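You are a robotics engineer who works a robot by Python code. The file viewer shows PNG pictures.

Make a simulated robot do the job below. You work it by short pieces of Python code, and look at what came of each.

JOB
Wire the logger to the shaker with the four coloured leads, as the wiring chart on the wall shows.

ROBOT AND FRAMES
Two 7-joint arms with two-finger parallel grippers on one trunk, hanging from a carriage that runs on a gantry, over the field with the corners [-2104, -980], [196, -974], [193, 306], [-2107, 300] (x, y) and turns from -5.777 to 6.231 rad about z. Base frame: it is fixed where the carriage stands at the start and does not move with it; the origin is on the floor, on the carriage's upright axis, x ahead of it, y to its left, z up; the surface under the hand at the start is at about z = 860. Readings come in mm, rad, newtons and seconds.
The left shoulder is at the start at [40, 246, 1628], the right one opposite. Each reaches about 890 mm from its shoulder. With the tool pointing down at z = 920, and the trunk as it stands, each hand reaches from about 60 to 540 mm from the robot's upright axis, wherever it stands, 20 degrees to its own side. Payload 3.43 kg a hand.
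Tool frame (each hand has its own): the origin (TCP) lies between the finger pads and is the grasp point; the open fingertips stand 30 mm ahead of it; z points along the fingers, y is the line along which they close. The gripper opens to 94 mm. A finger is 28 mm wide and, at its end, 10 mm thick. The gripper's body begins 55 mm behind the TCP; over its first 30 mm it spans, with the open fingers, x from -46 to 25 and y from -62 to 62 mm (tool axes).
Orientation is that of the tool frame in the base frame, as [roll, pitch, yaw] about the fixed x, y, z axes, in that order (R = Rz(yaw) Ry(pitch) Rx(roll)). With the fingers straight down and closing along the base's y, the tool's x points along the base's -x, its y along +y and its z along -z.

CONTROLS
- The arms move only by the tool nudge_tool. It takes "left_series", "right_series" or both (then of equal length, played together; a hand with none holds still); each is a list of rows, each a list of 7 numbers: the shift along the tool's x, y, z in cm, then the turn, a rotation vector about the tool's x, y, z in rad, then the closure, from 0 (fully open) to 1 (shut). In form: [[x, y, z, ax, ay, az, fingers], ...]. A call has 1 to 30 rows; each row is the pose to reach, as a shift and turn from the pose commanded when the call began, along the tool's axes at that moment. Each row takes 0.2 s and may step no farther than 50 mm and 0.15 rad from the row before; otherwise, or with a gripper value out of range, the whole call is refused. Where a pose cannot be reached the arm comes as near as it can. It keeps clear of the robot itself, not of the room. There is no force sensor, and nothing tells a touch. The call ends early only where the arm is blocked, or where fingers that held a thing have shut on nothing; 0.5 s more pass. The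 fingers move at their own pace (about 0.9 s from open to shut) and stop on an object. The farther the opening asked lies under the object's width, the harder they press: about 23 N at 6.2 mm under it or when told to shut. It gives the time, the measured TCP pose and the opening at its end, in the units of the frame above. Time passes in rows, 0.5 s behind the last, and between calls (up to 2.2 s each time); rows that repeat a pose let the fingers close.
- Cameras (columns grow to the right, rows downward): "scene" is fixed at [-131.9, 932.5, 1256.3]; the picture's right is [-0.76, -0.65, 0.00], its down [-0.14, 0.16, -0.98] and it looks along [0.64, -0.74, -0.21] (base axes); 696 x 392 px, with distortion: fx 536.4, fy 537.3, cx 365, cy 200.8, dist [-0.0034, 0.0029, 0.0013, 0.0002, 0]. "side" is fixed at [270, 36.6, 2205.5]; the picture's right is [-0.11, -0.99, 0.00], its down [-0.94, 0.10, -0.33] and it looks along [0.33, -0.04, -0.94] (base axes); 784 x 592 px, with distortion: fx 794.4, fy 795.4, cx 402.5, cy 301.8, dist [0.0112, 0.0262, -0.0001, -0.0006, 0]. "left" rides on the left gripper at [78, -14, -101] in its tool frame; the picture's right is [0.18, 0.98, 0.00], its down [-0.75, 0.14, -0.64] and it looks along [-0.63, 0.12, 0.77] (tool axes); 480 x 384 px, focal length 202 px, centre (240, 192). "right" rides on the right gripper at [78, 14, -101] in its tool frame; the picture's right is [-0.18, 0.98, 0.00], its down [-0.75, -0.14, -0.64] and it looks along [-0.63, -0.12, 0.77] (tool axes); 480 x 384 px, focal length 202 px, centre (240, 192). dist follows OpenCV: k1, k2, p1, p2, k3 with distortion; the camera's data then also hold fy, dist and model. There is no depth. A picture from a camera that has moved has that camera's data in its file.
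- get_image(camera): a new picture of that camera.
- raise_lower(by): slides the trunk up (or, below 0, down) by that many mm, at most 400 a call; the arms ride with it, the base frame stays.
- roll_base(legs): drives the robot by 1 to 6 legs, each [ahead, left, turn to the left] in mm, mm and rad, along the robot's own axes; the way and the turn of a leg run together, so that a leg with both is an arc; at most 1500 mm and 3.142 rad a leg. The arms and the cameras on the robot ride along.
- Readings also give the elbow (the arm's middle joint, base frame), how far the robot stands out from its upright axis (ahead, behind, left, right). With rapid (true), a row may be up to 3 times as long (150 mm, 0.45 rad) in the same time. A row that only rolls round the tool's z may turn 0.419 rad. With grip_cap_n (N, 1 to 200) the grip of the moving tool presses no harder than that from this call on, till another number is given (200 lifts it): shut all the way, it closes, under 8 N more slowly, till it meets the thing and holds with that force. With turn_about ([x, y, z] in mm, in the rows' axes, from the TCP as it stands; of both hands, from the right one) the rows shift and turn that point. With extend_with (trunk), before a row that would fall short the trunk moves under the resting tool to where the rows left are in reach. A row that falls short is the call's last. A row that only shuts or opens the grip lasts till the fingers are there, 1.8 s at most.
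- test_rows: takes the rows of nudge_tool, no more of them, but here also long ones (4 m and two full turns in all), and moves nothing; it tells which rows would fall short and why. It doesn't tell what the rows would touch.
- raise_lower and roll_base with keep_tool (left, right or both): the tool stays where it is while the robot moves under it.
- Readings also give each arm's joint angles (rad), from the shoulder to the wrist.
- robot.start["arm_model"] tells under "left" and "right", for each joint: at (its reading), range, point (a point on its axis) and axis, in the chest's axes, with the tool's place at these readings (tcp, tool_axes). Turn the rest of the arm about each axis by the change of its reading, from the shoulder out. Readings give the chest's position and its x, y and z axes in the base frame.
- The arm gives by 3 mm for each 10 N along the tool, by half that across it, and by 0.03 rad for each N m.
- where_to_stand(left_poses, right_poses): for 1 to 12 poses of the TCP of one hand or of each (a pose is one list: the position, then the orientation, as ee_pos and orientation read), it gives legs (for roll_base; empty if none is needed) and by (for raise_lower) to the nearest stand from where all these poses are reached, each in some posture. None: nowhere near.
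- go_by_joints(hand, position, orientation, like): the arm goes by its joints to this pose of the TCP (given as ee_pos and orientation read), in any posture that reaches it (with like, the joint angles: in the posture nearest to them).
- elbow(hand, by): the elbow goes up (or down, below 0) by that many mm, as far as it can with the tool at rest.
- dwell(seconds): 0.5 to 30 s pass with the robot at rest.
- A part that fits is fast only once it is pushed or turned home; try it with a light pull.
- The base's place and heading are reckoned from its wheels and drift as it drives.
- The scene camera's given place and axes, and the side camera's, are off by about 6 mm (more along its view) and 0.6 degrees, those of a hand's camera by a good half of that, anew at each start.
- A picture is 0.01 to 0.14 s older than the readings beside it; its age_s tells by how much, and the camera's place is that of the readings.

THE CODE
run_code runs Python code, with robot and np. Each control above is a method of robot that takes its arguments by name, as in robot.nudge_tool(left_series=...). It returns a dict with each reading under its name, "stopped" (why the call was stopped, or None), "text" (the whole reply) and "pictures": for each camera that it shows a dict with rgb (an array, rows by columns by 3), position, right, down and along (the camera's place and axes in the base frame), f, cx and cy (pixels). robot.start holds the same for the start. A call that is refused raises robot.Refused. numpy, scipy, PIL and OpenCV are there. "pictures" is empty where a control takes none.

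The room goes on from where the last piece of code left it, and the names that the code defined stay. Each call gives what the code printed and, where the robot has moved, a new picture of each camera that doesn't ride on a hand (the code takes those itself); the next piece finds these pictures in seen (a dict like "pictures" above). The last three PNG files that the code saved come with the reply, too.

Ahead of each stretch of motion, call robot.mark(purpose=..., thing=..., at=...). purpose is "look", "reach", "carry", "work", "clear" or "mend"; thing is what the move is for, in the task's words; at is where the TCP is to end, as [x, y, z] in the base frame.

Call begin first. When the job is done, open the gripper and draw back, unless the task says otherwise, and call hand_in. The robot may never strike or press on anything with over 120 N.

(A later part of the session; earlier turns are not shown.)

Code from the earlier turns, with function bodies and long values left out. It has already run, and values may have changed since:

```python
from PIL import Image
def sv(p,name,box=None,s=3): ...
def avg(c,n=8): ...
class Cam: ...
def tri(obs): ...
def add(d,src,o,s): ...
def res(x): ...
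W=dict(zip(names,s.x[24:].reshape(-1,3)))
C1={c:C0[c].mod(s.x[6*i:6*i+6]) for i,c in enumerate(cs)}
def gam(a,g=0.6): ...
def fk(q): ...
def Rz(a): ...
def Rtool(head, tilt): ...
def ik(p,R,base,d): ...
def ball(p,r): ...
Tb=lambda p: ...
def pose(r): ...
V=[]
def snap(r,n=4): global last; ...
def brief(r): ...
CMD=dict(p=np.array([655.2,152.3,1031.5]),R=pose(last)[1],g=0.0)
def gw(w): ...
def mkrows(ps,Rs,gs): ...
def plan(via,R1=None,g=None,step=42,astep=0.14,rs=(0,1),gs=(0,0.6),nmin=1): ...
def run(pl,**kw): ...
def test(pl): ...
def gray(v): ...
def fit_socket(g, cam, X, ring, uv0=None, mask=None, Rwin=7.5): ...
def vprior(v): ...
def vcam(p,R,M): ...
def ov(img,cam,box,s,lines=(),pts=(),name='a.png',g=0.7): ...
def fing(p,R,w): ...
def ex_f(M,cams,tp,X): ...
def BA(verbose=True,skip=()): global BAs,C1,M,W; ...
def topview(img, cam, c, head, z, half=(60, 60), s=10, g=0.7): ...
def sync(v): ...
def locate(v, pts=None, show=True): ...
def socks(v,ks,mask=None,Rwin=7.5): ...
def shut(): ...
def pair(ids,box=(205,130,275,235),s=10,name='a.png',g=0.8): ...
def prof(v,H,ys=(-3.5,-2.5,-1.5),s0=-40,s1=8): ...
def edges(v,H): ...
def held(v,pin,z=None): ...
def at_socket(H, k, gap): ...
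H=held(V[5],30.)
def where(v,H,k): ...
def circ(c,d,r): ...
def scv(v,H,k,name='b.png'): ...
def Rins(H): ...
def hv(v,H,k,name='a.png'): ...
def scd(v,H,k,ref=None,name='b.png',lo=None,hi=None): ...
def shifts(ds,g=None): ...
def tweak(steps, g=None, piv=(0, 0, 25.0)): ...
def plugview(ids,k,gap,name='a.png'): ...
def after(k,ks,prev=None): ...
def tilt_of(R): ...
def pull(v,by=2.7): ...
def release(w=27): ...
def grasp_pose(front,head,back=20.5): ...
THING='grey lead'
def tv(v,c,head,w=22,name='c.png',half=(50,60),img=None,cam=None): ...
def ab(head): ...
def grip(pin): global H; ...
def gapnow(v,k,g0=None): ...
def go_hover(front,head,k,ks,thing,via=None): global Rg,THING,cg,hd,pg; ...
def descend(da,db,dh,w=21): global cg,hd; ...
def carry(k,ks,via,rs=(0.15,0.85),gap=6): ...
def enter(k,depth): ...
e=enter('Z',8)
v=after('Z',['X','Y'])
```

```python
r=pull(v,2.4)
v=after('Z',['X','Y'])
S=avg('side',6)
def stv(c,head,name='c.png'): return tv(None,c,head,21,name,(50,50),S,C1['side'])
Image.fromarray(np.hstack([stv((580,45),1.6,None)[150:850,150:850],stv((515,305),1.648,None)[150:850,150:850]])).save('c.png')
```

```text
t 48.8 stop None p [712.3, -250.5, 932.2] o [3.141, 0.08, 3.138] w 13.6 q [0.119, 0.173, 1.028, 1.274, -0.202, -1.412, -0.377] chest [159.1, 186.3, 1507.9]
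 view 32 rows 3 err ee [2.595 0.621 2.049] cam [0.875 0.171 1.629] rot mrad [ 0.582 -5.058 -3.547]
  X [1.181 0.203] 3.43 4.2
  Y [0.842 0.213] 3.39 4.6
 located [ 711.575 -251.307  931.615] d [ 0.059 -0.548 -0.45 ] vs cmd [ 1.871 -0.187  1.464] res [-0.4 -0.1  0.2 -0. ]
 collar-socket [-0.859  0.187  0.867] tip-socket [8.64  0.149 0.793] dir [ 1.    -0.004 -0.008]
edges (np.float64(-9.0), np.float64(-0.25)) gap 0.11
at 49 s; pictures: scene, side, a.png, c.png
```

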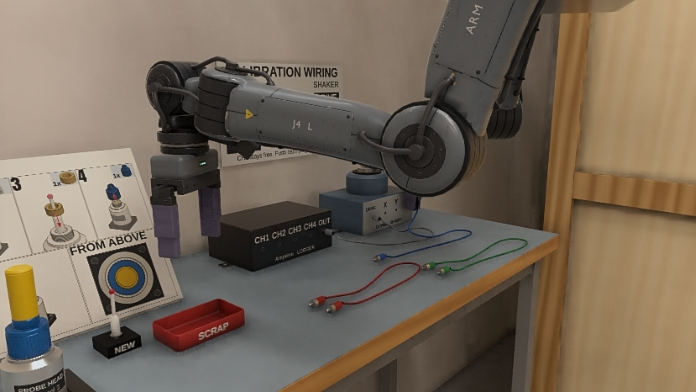

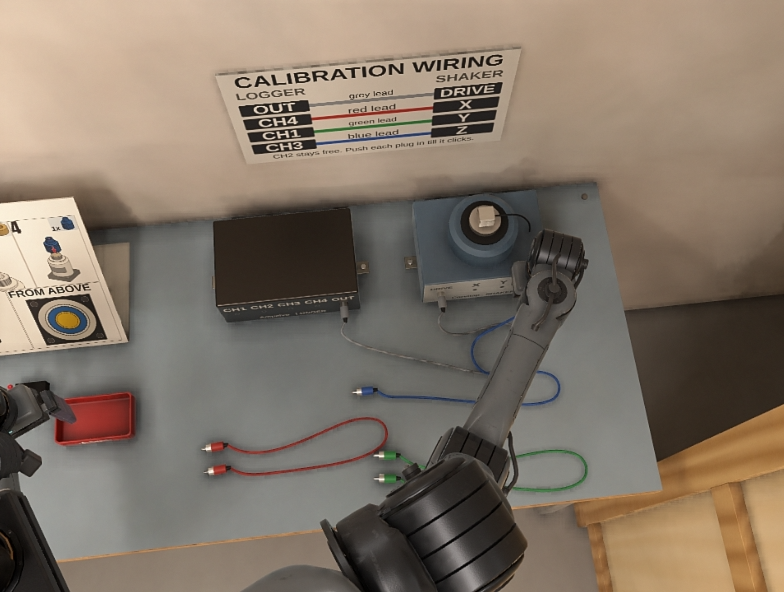

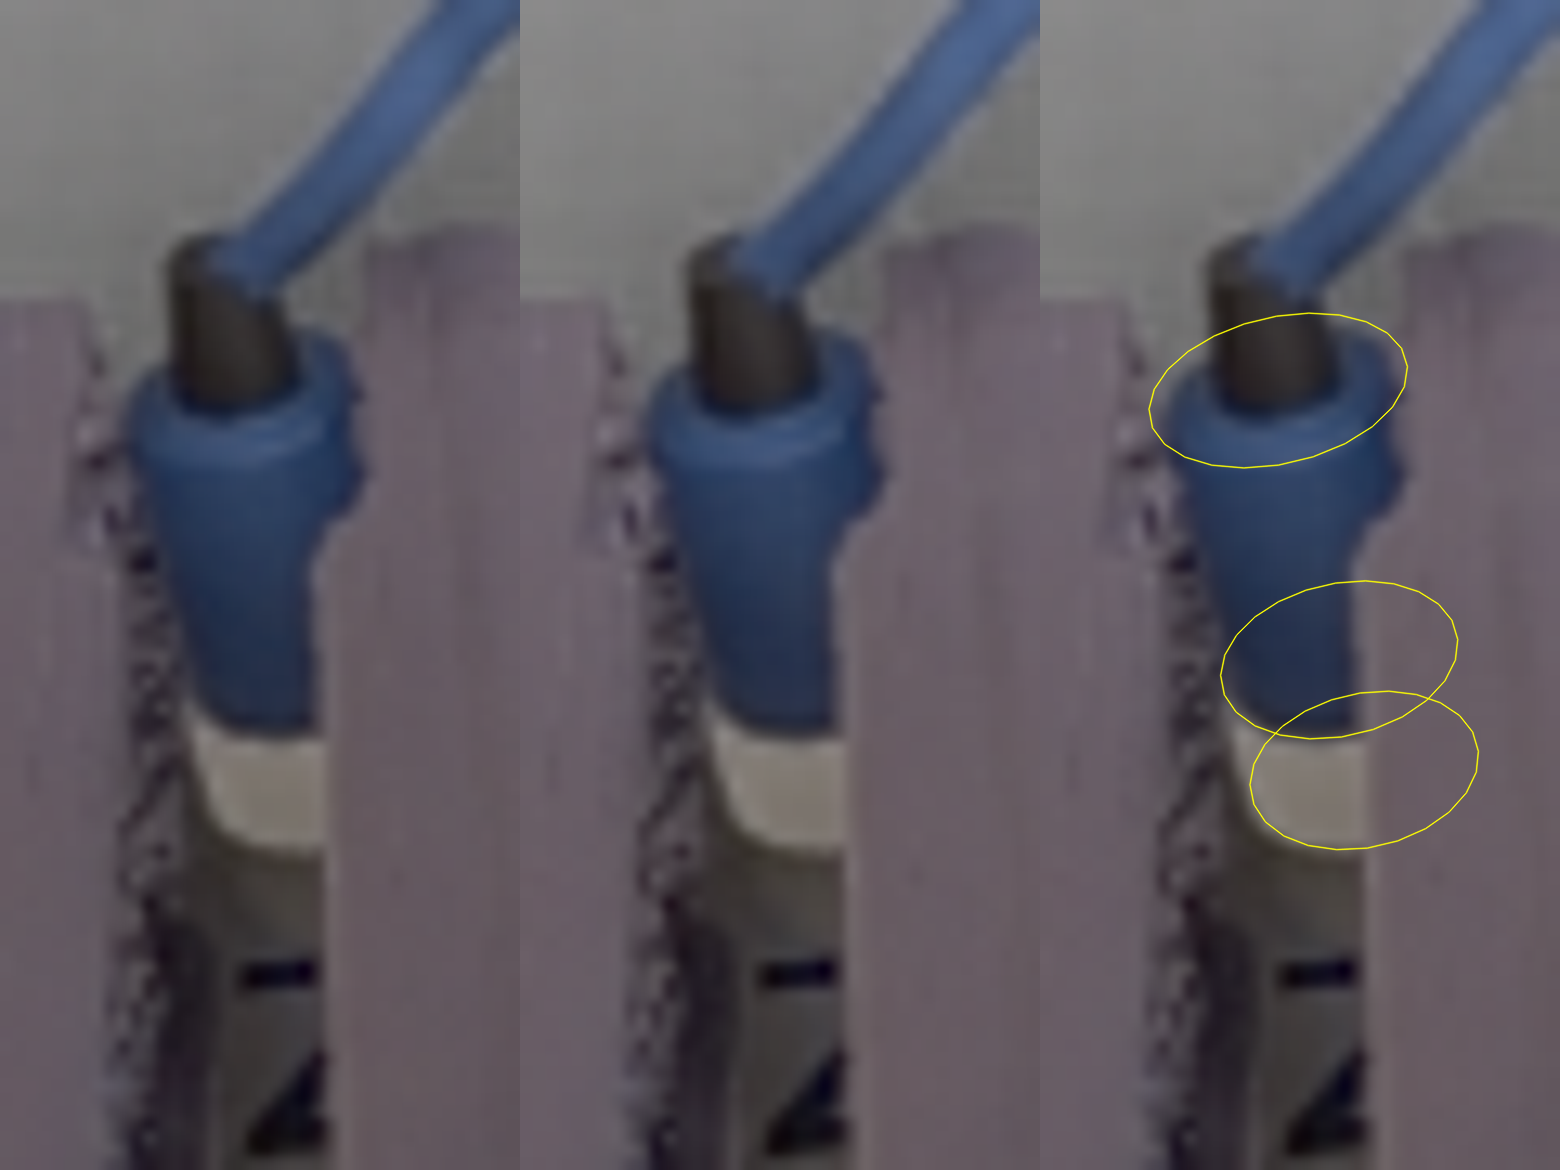

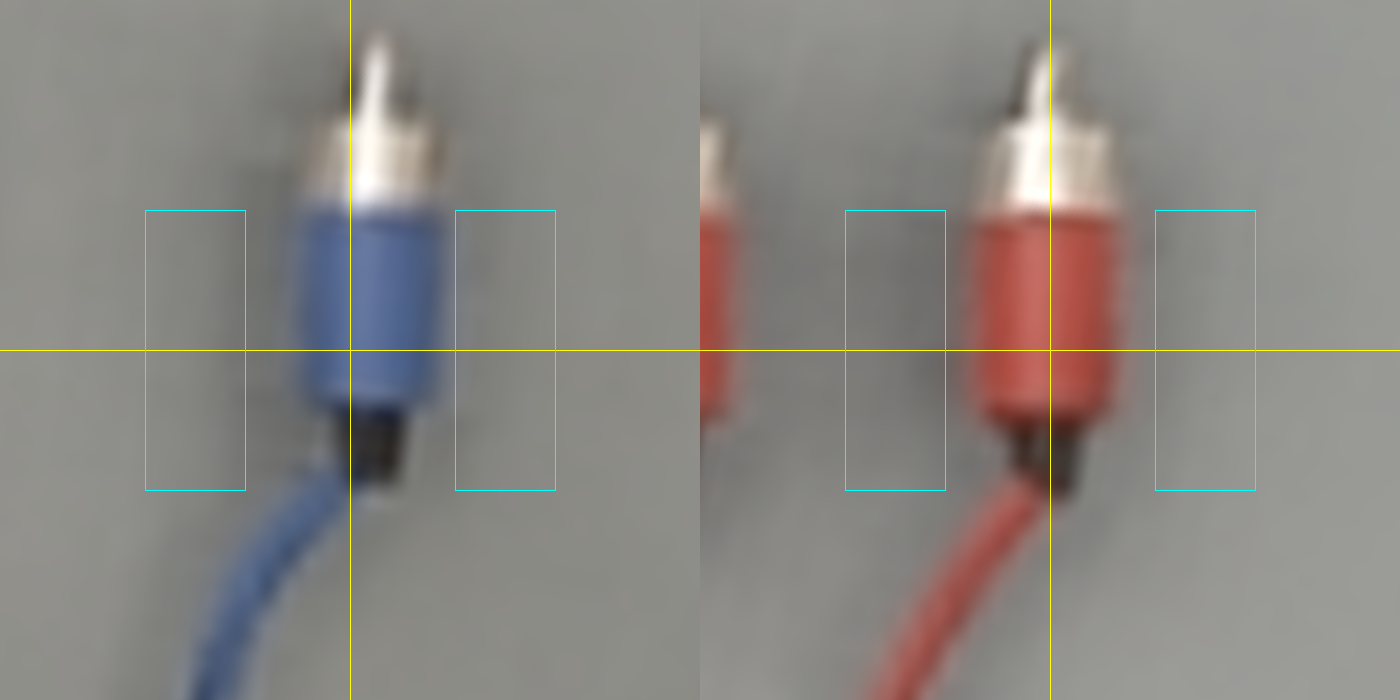

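```python
v=go_hover((581.6,68.3),1.59,'Z',['X','Y'],'blue lead')
```

```text
t 49.6 stop None p [709.5, -251.9, 931.2] o [-3.135, 0.076, 3.137] w 27.1 q [0.113, 0.175, 1.021, 1.274, -0.199, -1.41, -0.374] chest [158.5, 187.6, 1507.4]
 view 33 rows 1 err ee [-0.205 -0.779  1.049] cam [-1.229  0.061  0.785] rot mrad [-6.576 -1.042 -5.09 ]
  X [ 1.21 -0.02] 3.41 4.4
  Y [0.867 0.05 ] 3.39 3.8
 located [ 709.163 -252.001  930.709] d [ 0.167 -0.586 -0.357] vs cmd [-0.542 -0.88   0.558] res [-0.4  0.1  0.2 -0.1]
 collar-socket [-3.416 -0.67  -0.155] tip-socket [ 6.084 -0.711 -0.283] dir [ 1.    -0.004 -0.013]
edges (np.float64(-5.75), np.float64(3.25)) gap 0.47
every row is in reach
t 53.7 stop None p [584.9, 42.2, 929.6] o [3.141, 0.087, -1.55] w 30.5 q [-0.215, -0.15, 0.513, 1.761, -0.794, -1.484, -0.876] chest [158.5, 187.6, 1507.4]
 view 34 rows 15 err ee [ 2.786  0.66  -0.73 ] cam [0.616 1.314 0.856] rot mrad [-3.011  0.53   1.645]
 located [583.892  42.529 930.405] d [0. 0. 0.] vs cmd [1.778 0.989 0.075] res []
at 54 s; pictures: scene, side, a.png, b.png, c.png
```

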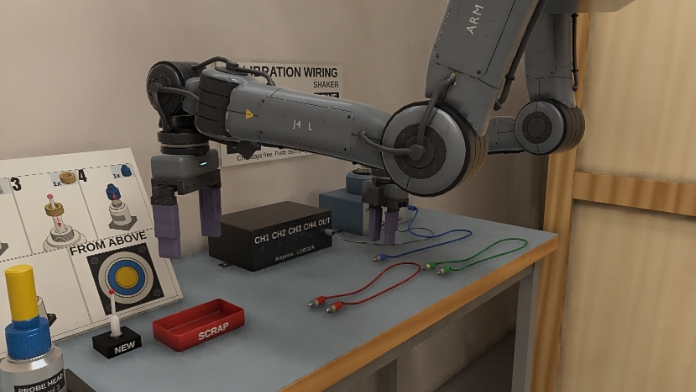

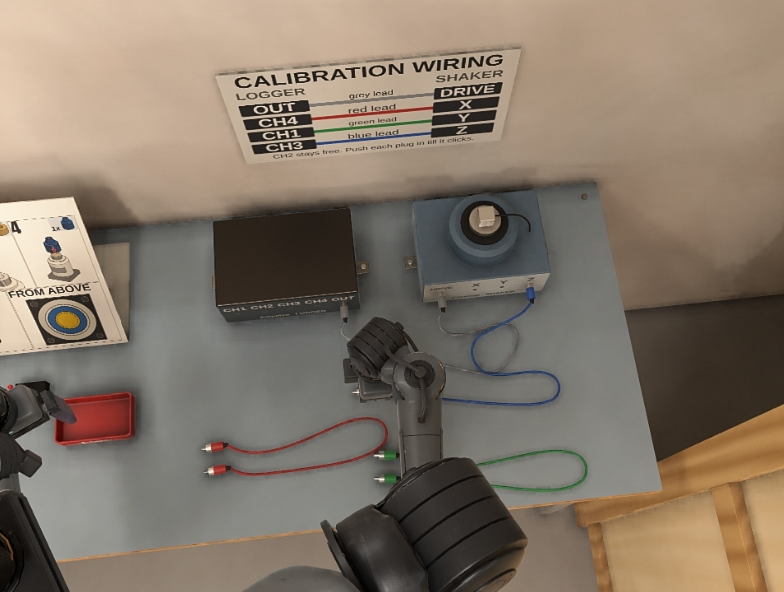

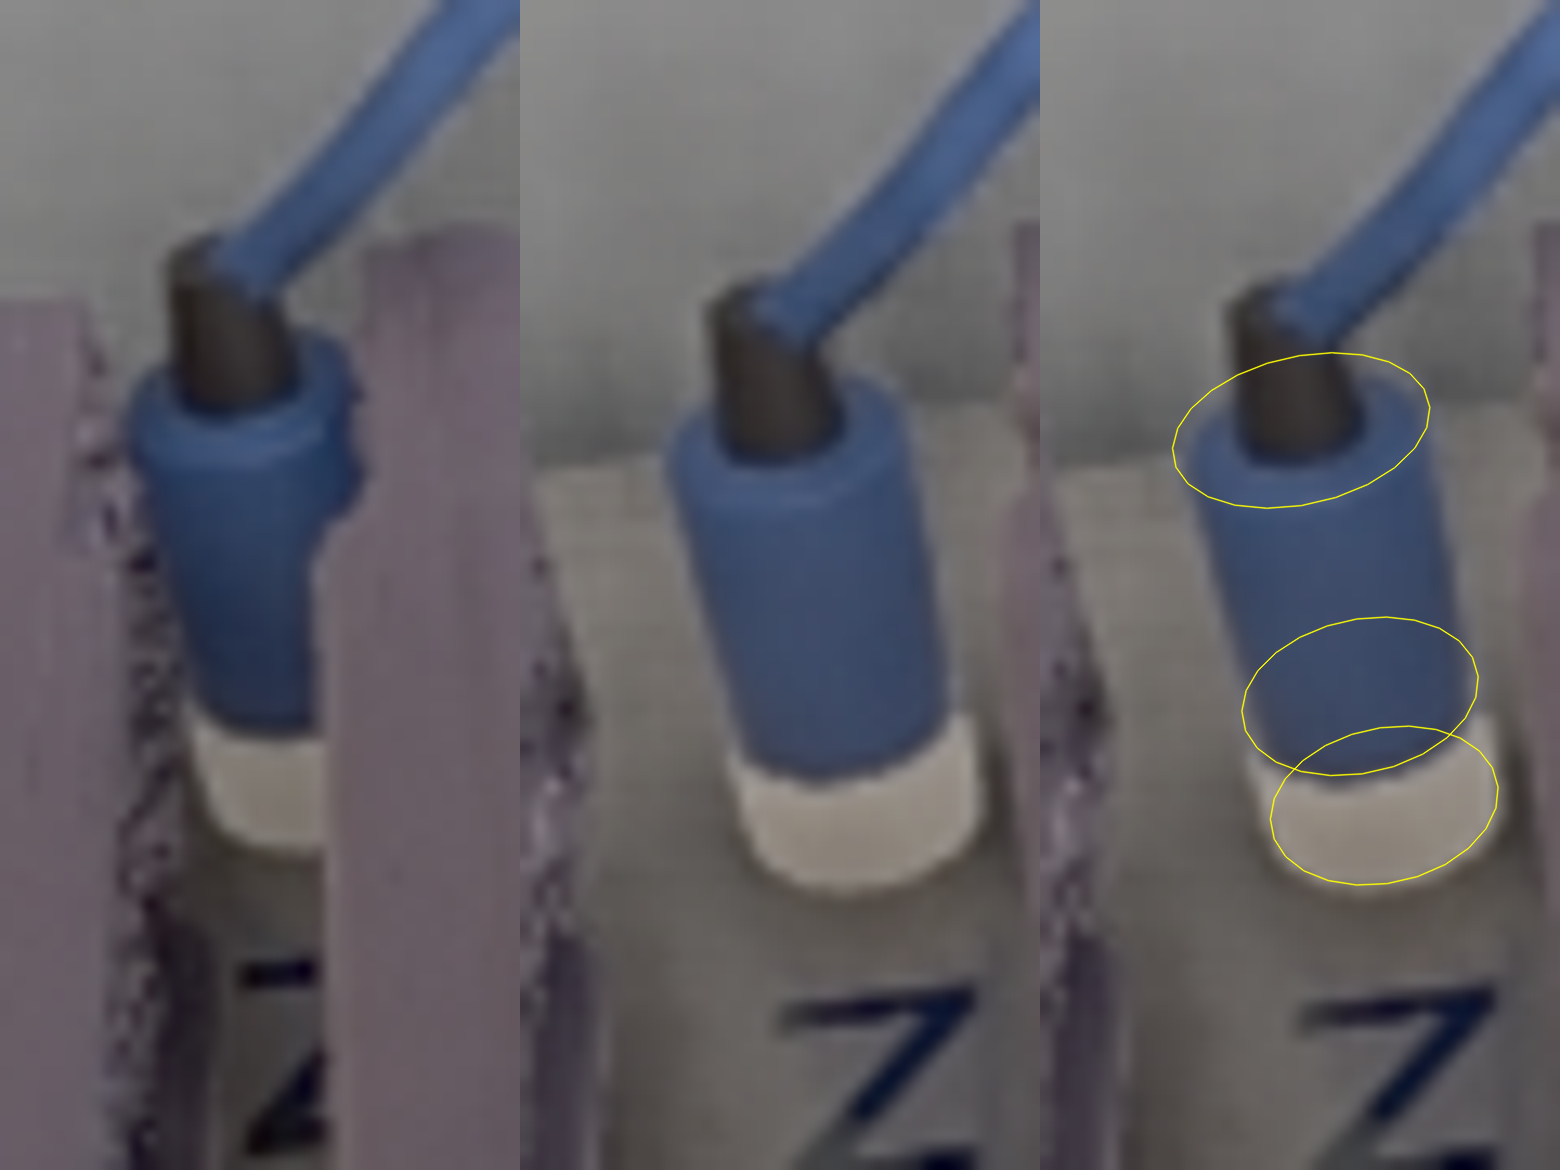

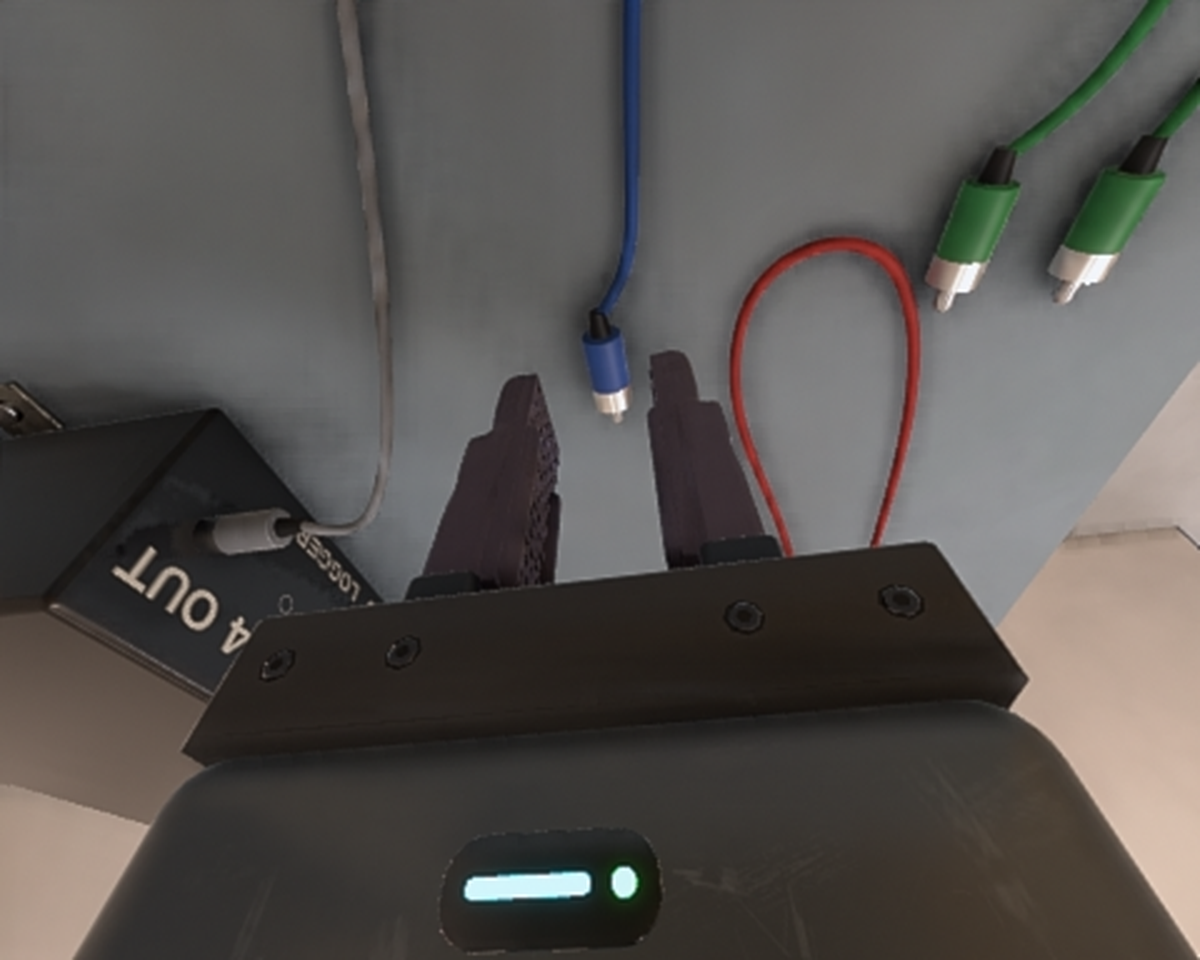

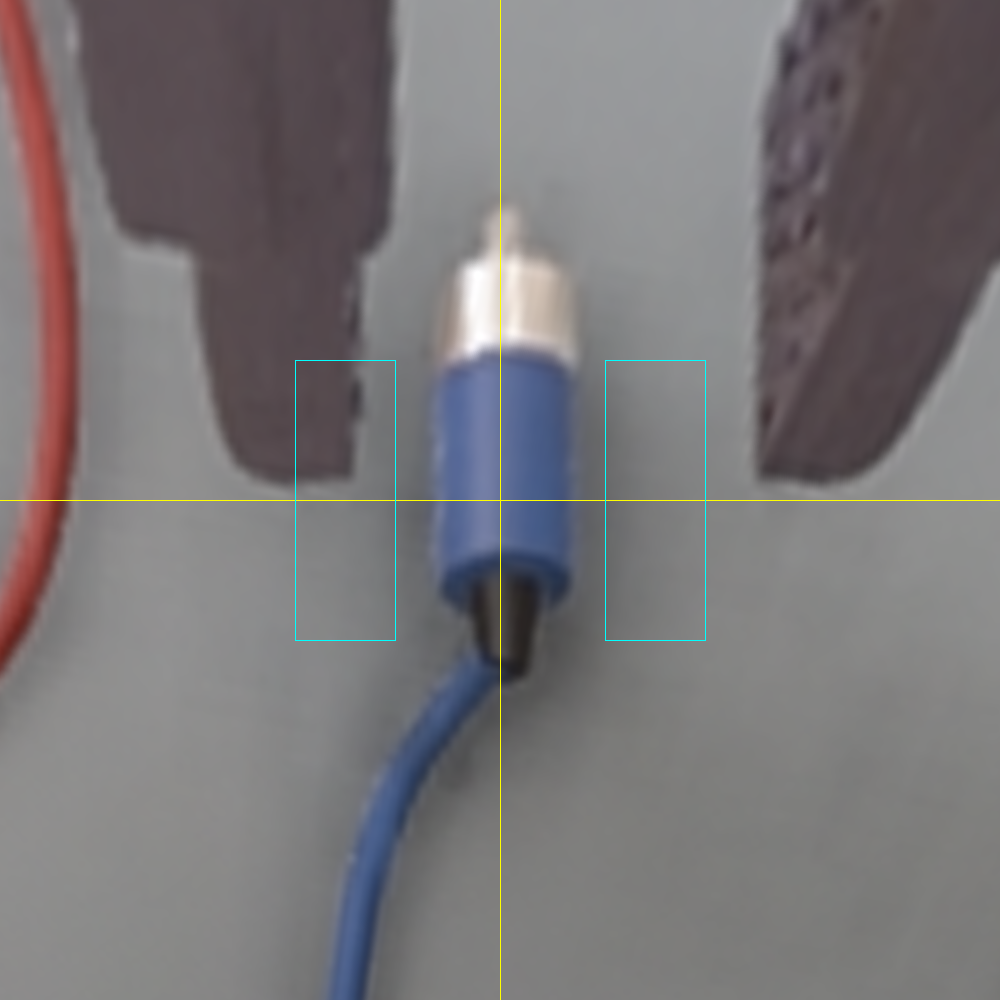

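```python
v=descend(0.3,0.6,0,23)
assert np.linalg.norm(v['pe']-CMD['p'])<2.5
r=grip(9.5)
assert 12.5<r['right_gripper_width']<14.5
v=carry('CH3',['CH2','CH1'],lambda pp:[pp+[-30,-16,6]],rs=(0.12,0.9))
sv(v['img'],'c.png',None,2.5)
```

```text
t 54.9 stop None p [582.1, 45.1, 893.3] o [3.141, 0.085, -1.55] w 23.3 q [-0.241, -0.042, 0.391, 1.648, -0.705, -1.354, -0.831] chest [158.5, 187.6, 1507.4]
 view 35 rows 4 err ee [-0.531 -0.751 -1.03 ] cam [-0.797 -0.285 -0.217] rot mrad [-5.011  0.49   1.644]
 located [582.048  45.372 893.753] d [0. 0. 0.] vs cmd [-0.583 -0.478 -0.577] res []
t 55.6 stop None p [581.9, 45.1, 893.2] o [3.141, 0.085, -1.55] w 13.2 q [-0.241, -0.042, 0.391, 1.648, -0.705, -1.354, -0.829] chest [158.5, 187.6, 1507.4]
 view 36 rows 1 err ee [-0.731 -0.751 -1.13 ] cam [-0.897 -0.285 -0.317] rot mrad [-5.011  0.49   1.644]
held: G z 24.901314107100028 edges (np.float64(-10.25), np.float64(-1.75)) F [-18.432   0.     26.488] d [-0.996  0.     0.086] edges now (np.float64(-8.75), np.float64(-0.25))
every row is in reach
t 58.9 stop None p [696.5, 166.7, 929.3] o [-3.14, 0.086, -3.141] w 13.2 q [0.096, 0.005, -0.054, 1.41, 0.227, -1.429, 0.281] chest [158.4, 187.5, 1507.4]
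 view 37 rows 14 err ee [ 0.043 -0.734 -1.122] cam [ 0.444 -0.643 -0.492] rot mrad [-1.587 -0.146  0.456]
(np.float64(-8.75), np.float64(-0.25))
  CH2 [-1.536 -0.549] 3.5 3.0
  CH1 [-1.769 -0.593] 3.52 3.2
 located [696.925 167.806 930.284] d [0.187 1.038 0.638] vs cmd [ 0.468  0.373 -0.138] res [0.2 0.  0.3 0.2]
 collar-socket [-15.011   0.356  -0.12 ] tip-socket [-5.511  0.372 -0.112] dir [1.    0.002 0.001]
at 59 s; pictures: scene, side, a.png, b.png, c.png
```

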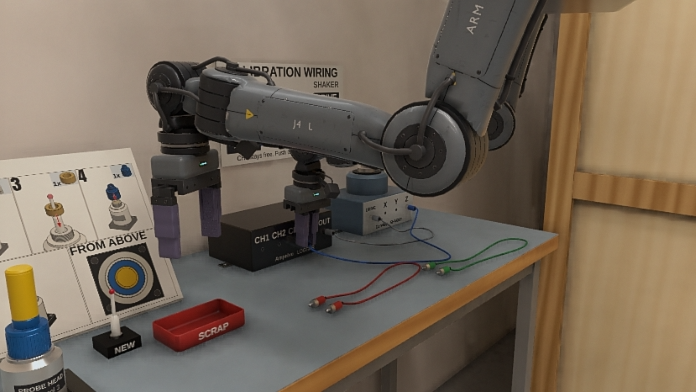

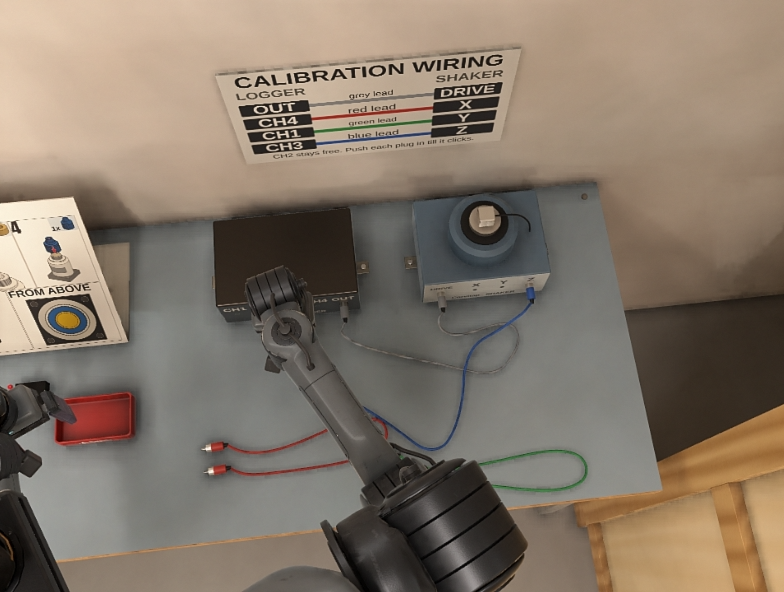

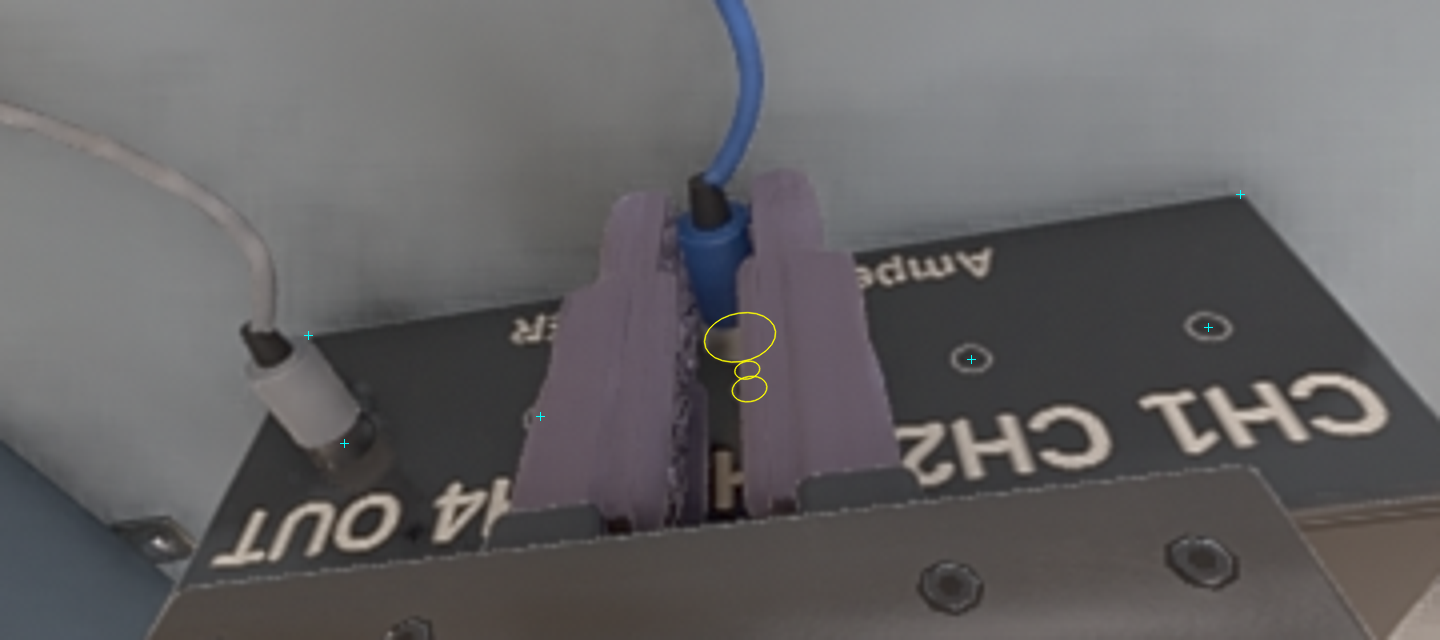

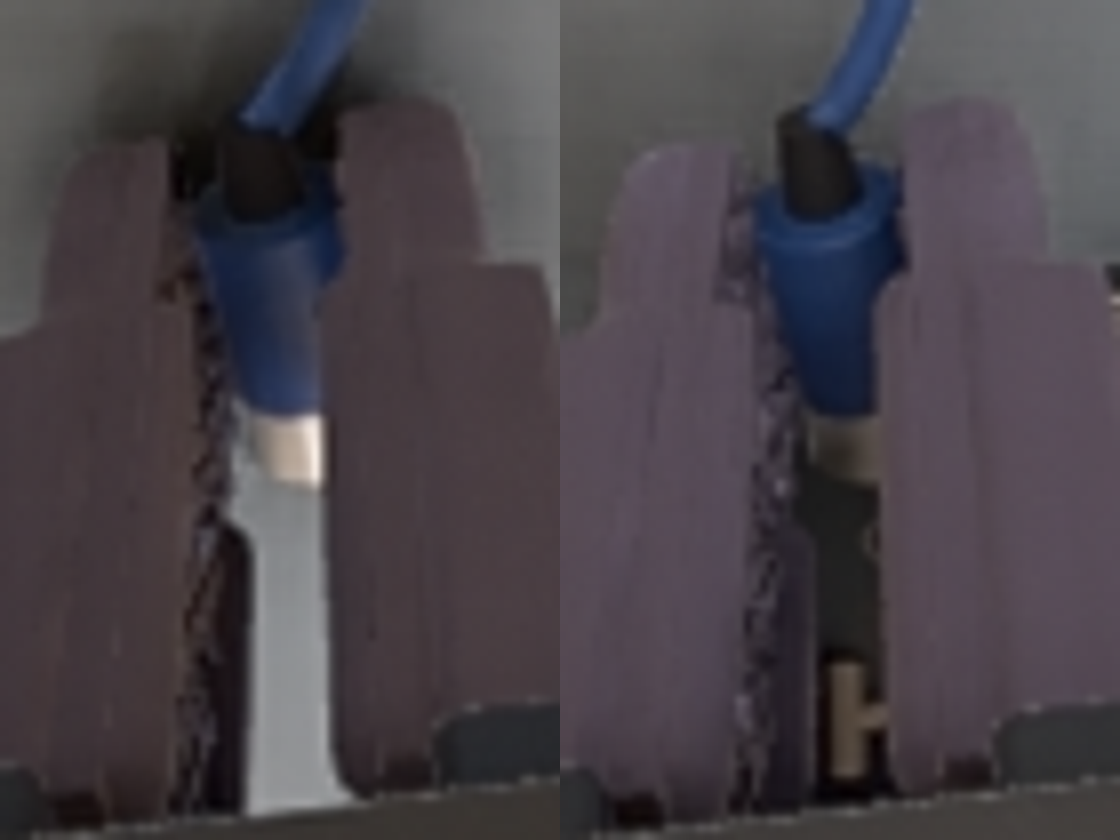

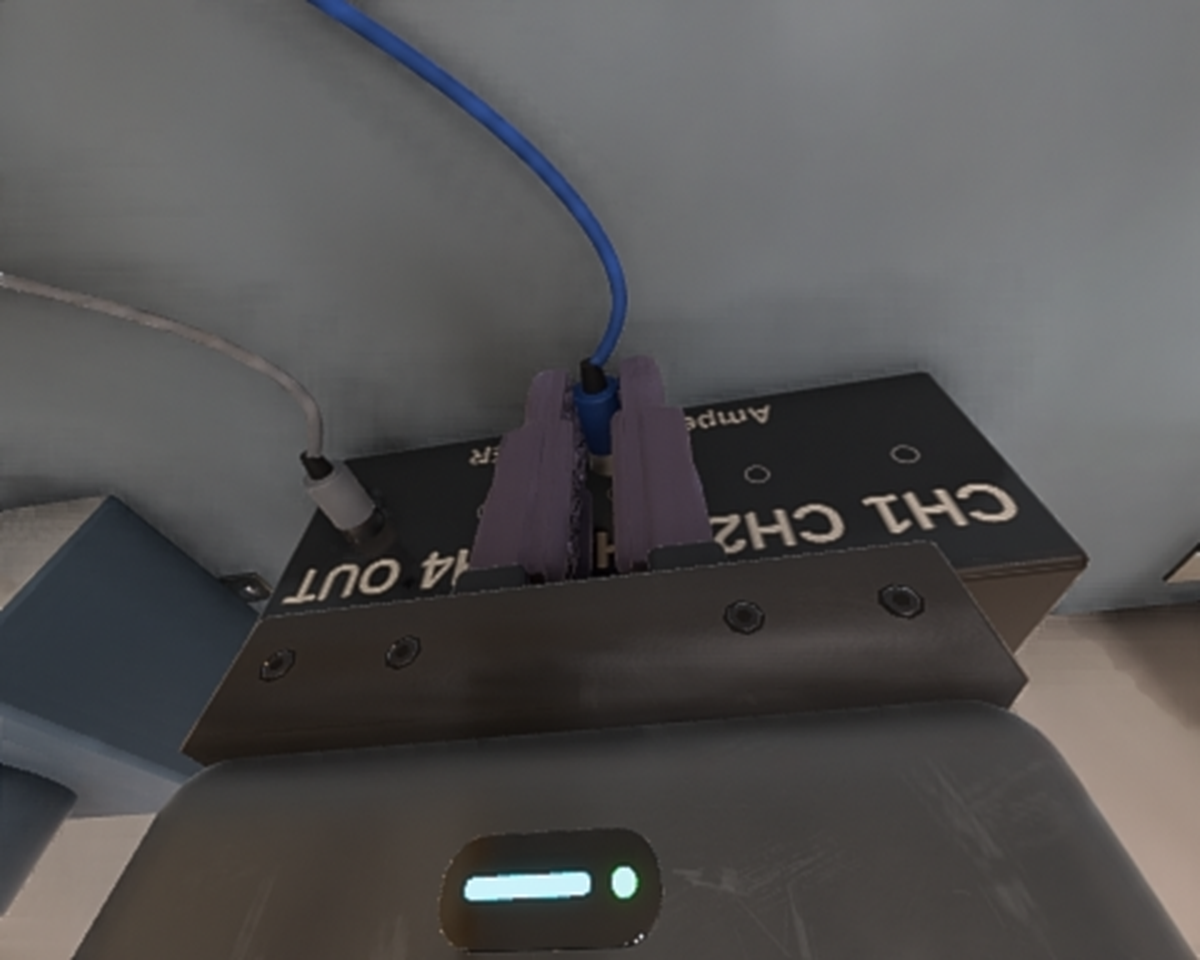

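```python
PROF=((-3,0,0),(0,0,0),(2.5,0,0),(5.5,0.8,0.004),(8.5,1.8,0.01),(11.5,2.6,0.014),(14.5,3.0,0.018),(17.5,3.6,0.023),(20.5,4.7,0.031))
def press(k,ks):
    e=enter(k,0)
    r=tweak([(e[0]+x,e[1],e[2]+z,t) for x,z,t in PROF])
    return after(k,ks)
v=press('CH3',['CH2','CH1'])
```

```text
collar-socket [-15.011   0.356  -0.12 ] tip-socket [-5.511  0.372 -0.112] dir [1.    0.002 0.001]
t 61.0 stop None p [711.7, 167.4, 930.7] o [-3.14, 0.083, 3.141] w 13.1 q [0.145, 0.007, -0.031, 1.356, 0.215, -1.424, 0.272] chest [156.0, 185.6, 1508.2]
 view 38 rows 9 err ee [-10.465  -0.035  -4.668] cam [-10.363   0.753  -4.598] rot mrad [-1.575 33.855 -0.751]
  CH2 [0.273 0.455] 3.53 2.8
  CH1 [0.29  0.547] 3.53 3.3
 located [711.51  167.617 930.482] d [-0.26  -0.137 -0.276] vs cmd [-10.655   0.183  -4.886] res [-0.1  0.  -0.  -0.3]
 collar-socket [-0.508  0.108  0.01 ] tip-socket [ 8.992  0.101 -0.014] dir [ 1.    -0.001 -0.002]
edges (np.float64(-9.0), np.float64(-0.25)) gap 0.56
at 61 s; pictures: scene, side, a.png
```

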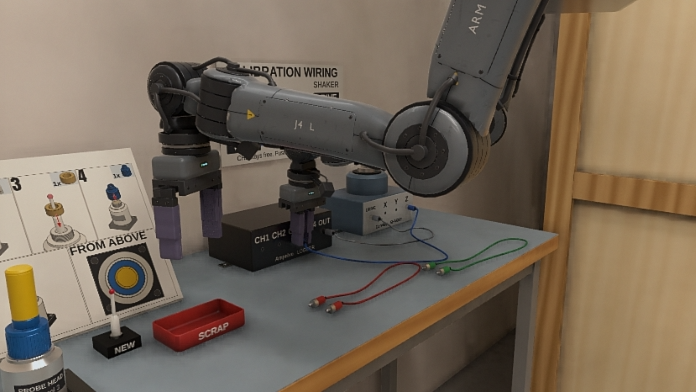

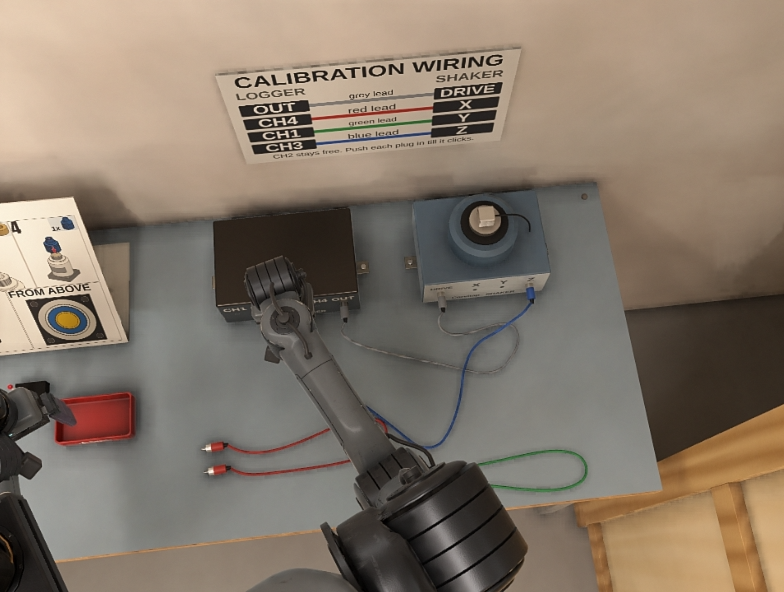

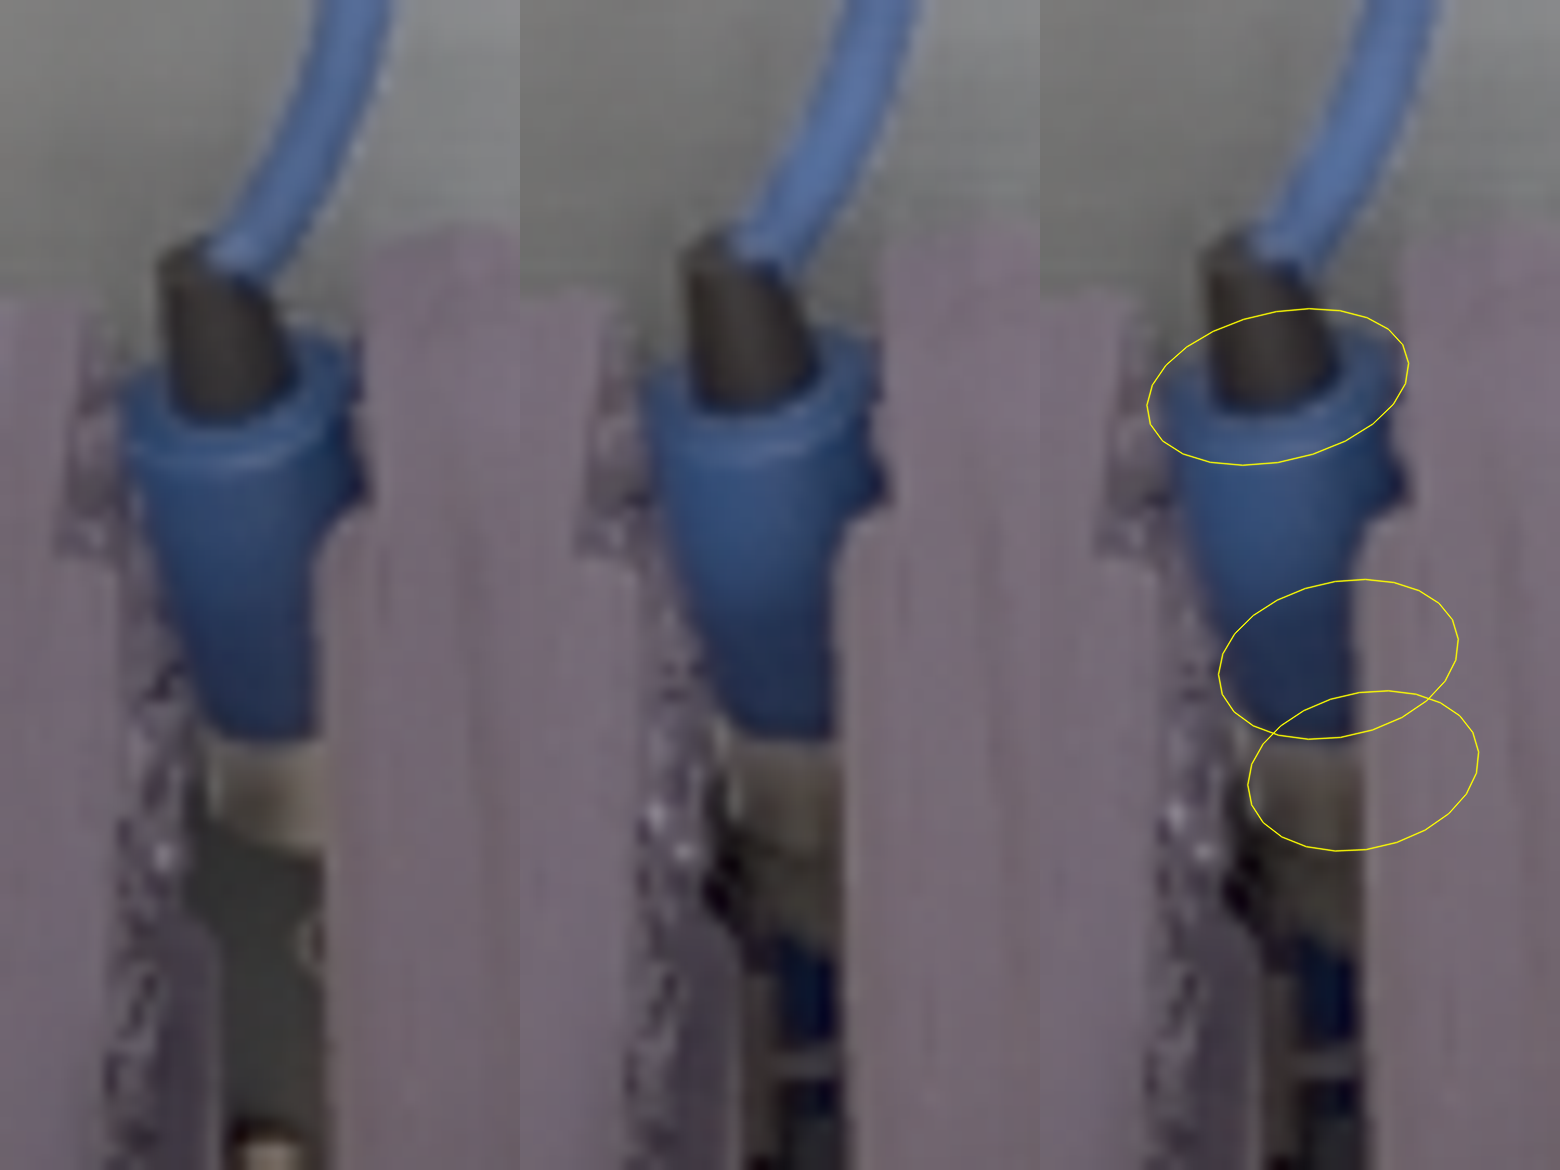

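```python
def check(k,ks):
    u=V[-1];x0=(u['pe']+u['Re']@H['F'])[0];pull(u,2.4);v=after(k,ks);dx=(v['pe']+v['Re']@H['F'])[0]-x0
    print('moved by pull',dx);assert dx>-0.7;return v
v=check('CH3',['CH2','CH1'])
S=avg('side',4);Image.fromarray(stv((515,305),1.648,None)).save('d.png')
v=go_hover((512.9,327.1),1.648,'CH3',['CH2','CH1'],'red lead')
```

```text
t 62.0 stop None p [711.6, 167.4, 930.7] o [-3.139, 0.086, -3.14] w 13.1 q [0.133, 0.005, -0.037, 1.365, 0.216, -1.421, 0.272] chest [159.5, 186.6, 1508.5]
 view 39 rows 3 err ee [ 2.341 -0.155  1.286] cam [1.354 0.721 1.029] rot mrad [-2.577 -8.628  1.381]
  CH2 [ 0.435 -0.369] 3.54 2.6
  CH1 [ 0.649 -0.448] 3.55 3.2
 located [711.45  167.54  930.597] d [ 0.313 -0.333  0.002] vs cmd [ 2.191 -0.015  1.182] res [ 0.1 -0.  -0.3  0.2]
 collar-socket [-0.489  0.084  0.189] tip-socket [9.011 0.105 0.195] dir [1.    0.002 0.001]
edges (np.float64(-9.0), np.float64(-0.25)) gap 0.44
moved by pull 0.0190077312631729
t 63.1 stop None p [709.4, 168.2, 928.8] o [-3.141, 0.075, -3.141] w 27.2 q [0.136, 0.002, -0.028, 1.358, 0.213, -1.424, 0.269] chest [159.7, 186.0, 1508.0]
 view 40 rows 1 err ee [ 0.141  0.645 -0.614] cam [-0.097 -0.564  0.153] rot mrad [-0.592  2.374  0.548]
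  CH2 [1.226 0.414] 3.56 3.1
  CH1 [1.768 0.407] 3.57 3.3
 located [709.322 166.783 928.516] d [ 0.03  -0.808 -0.678] vs cmd [ 0.063 -0.772 -0.898] res [ 0.3 -0.1 -0.7 -0.1]
 collar-socket [-2.902 -0.663 -2.126] tip-socket [ 6.597 -0.652 -2.228] dir [ 1.     0.001 -0.011]
edges (np.float64(-4.5), np.float64(-2.0)) gap 0.25
every row is in reach
t 66.6 stop None p [515.1, 300.1, 930.7] o [-3.141, 0.085, -1.494] w 30.4 q [-0.052, 0.007, -0.403, 1.573, -0.391, -1.449, -0.401] chest [159.8, 186.0, 1508.0]
 view 41 rows 15 err ee [ 0.136 -0.315  0.37 ] cam [-1.997 -0.615  0.599] rot mrad [-4.94  -0.973 -0.459]
 located [514.102 299.992 930.859] d [0. 0. 0.] vs cmd [-0.863 -0.423  0.529] res []
at 67 s; pictures: scene, side, a.png, b.png, c.png
```

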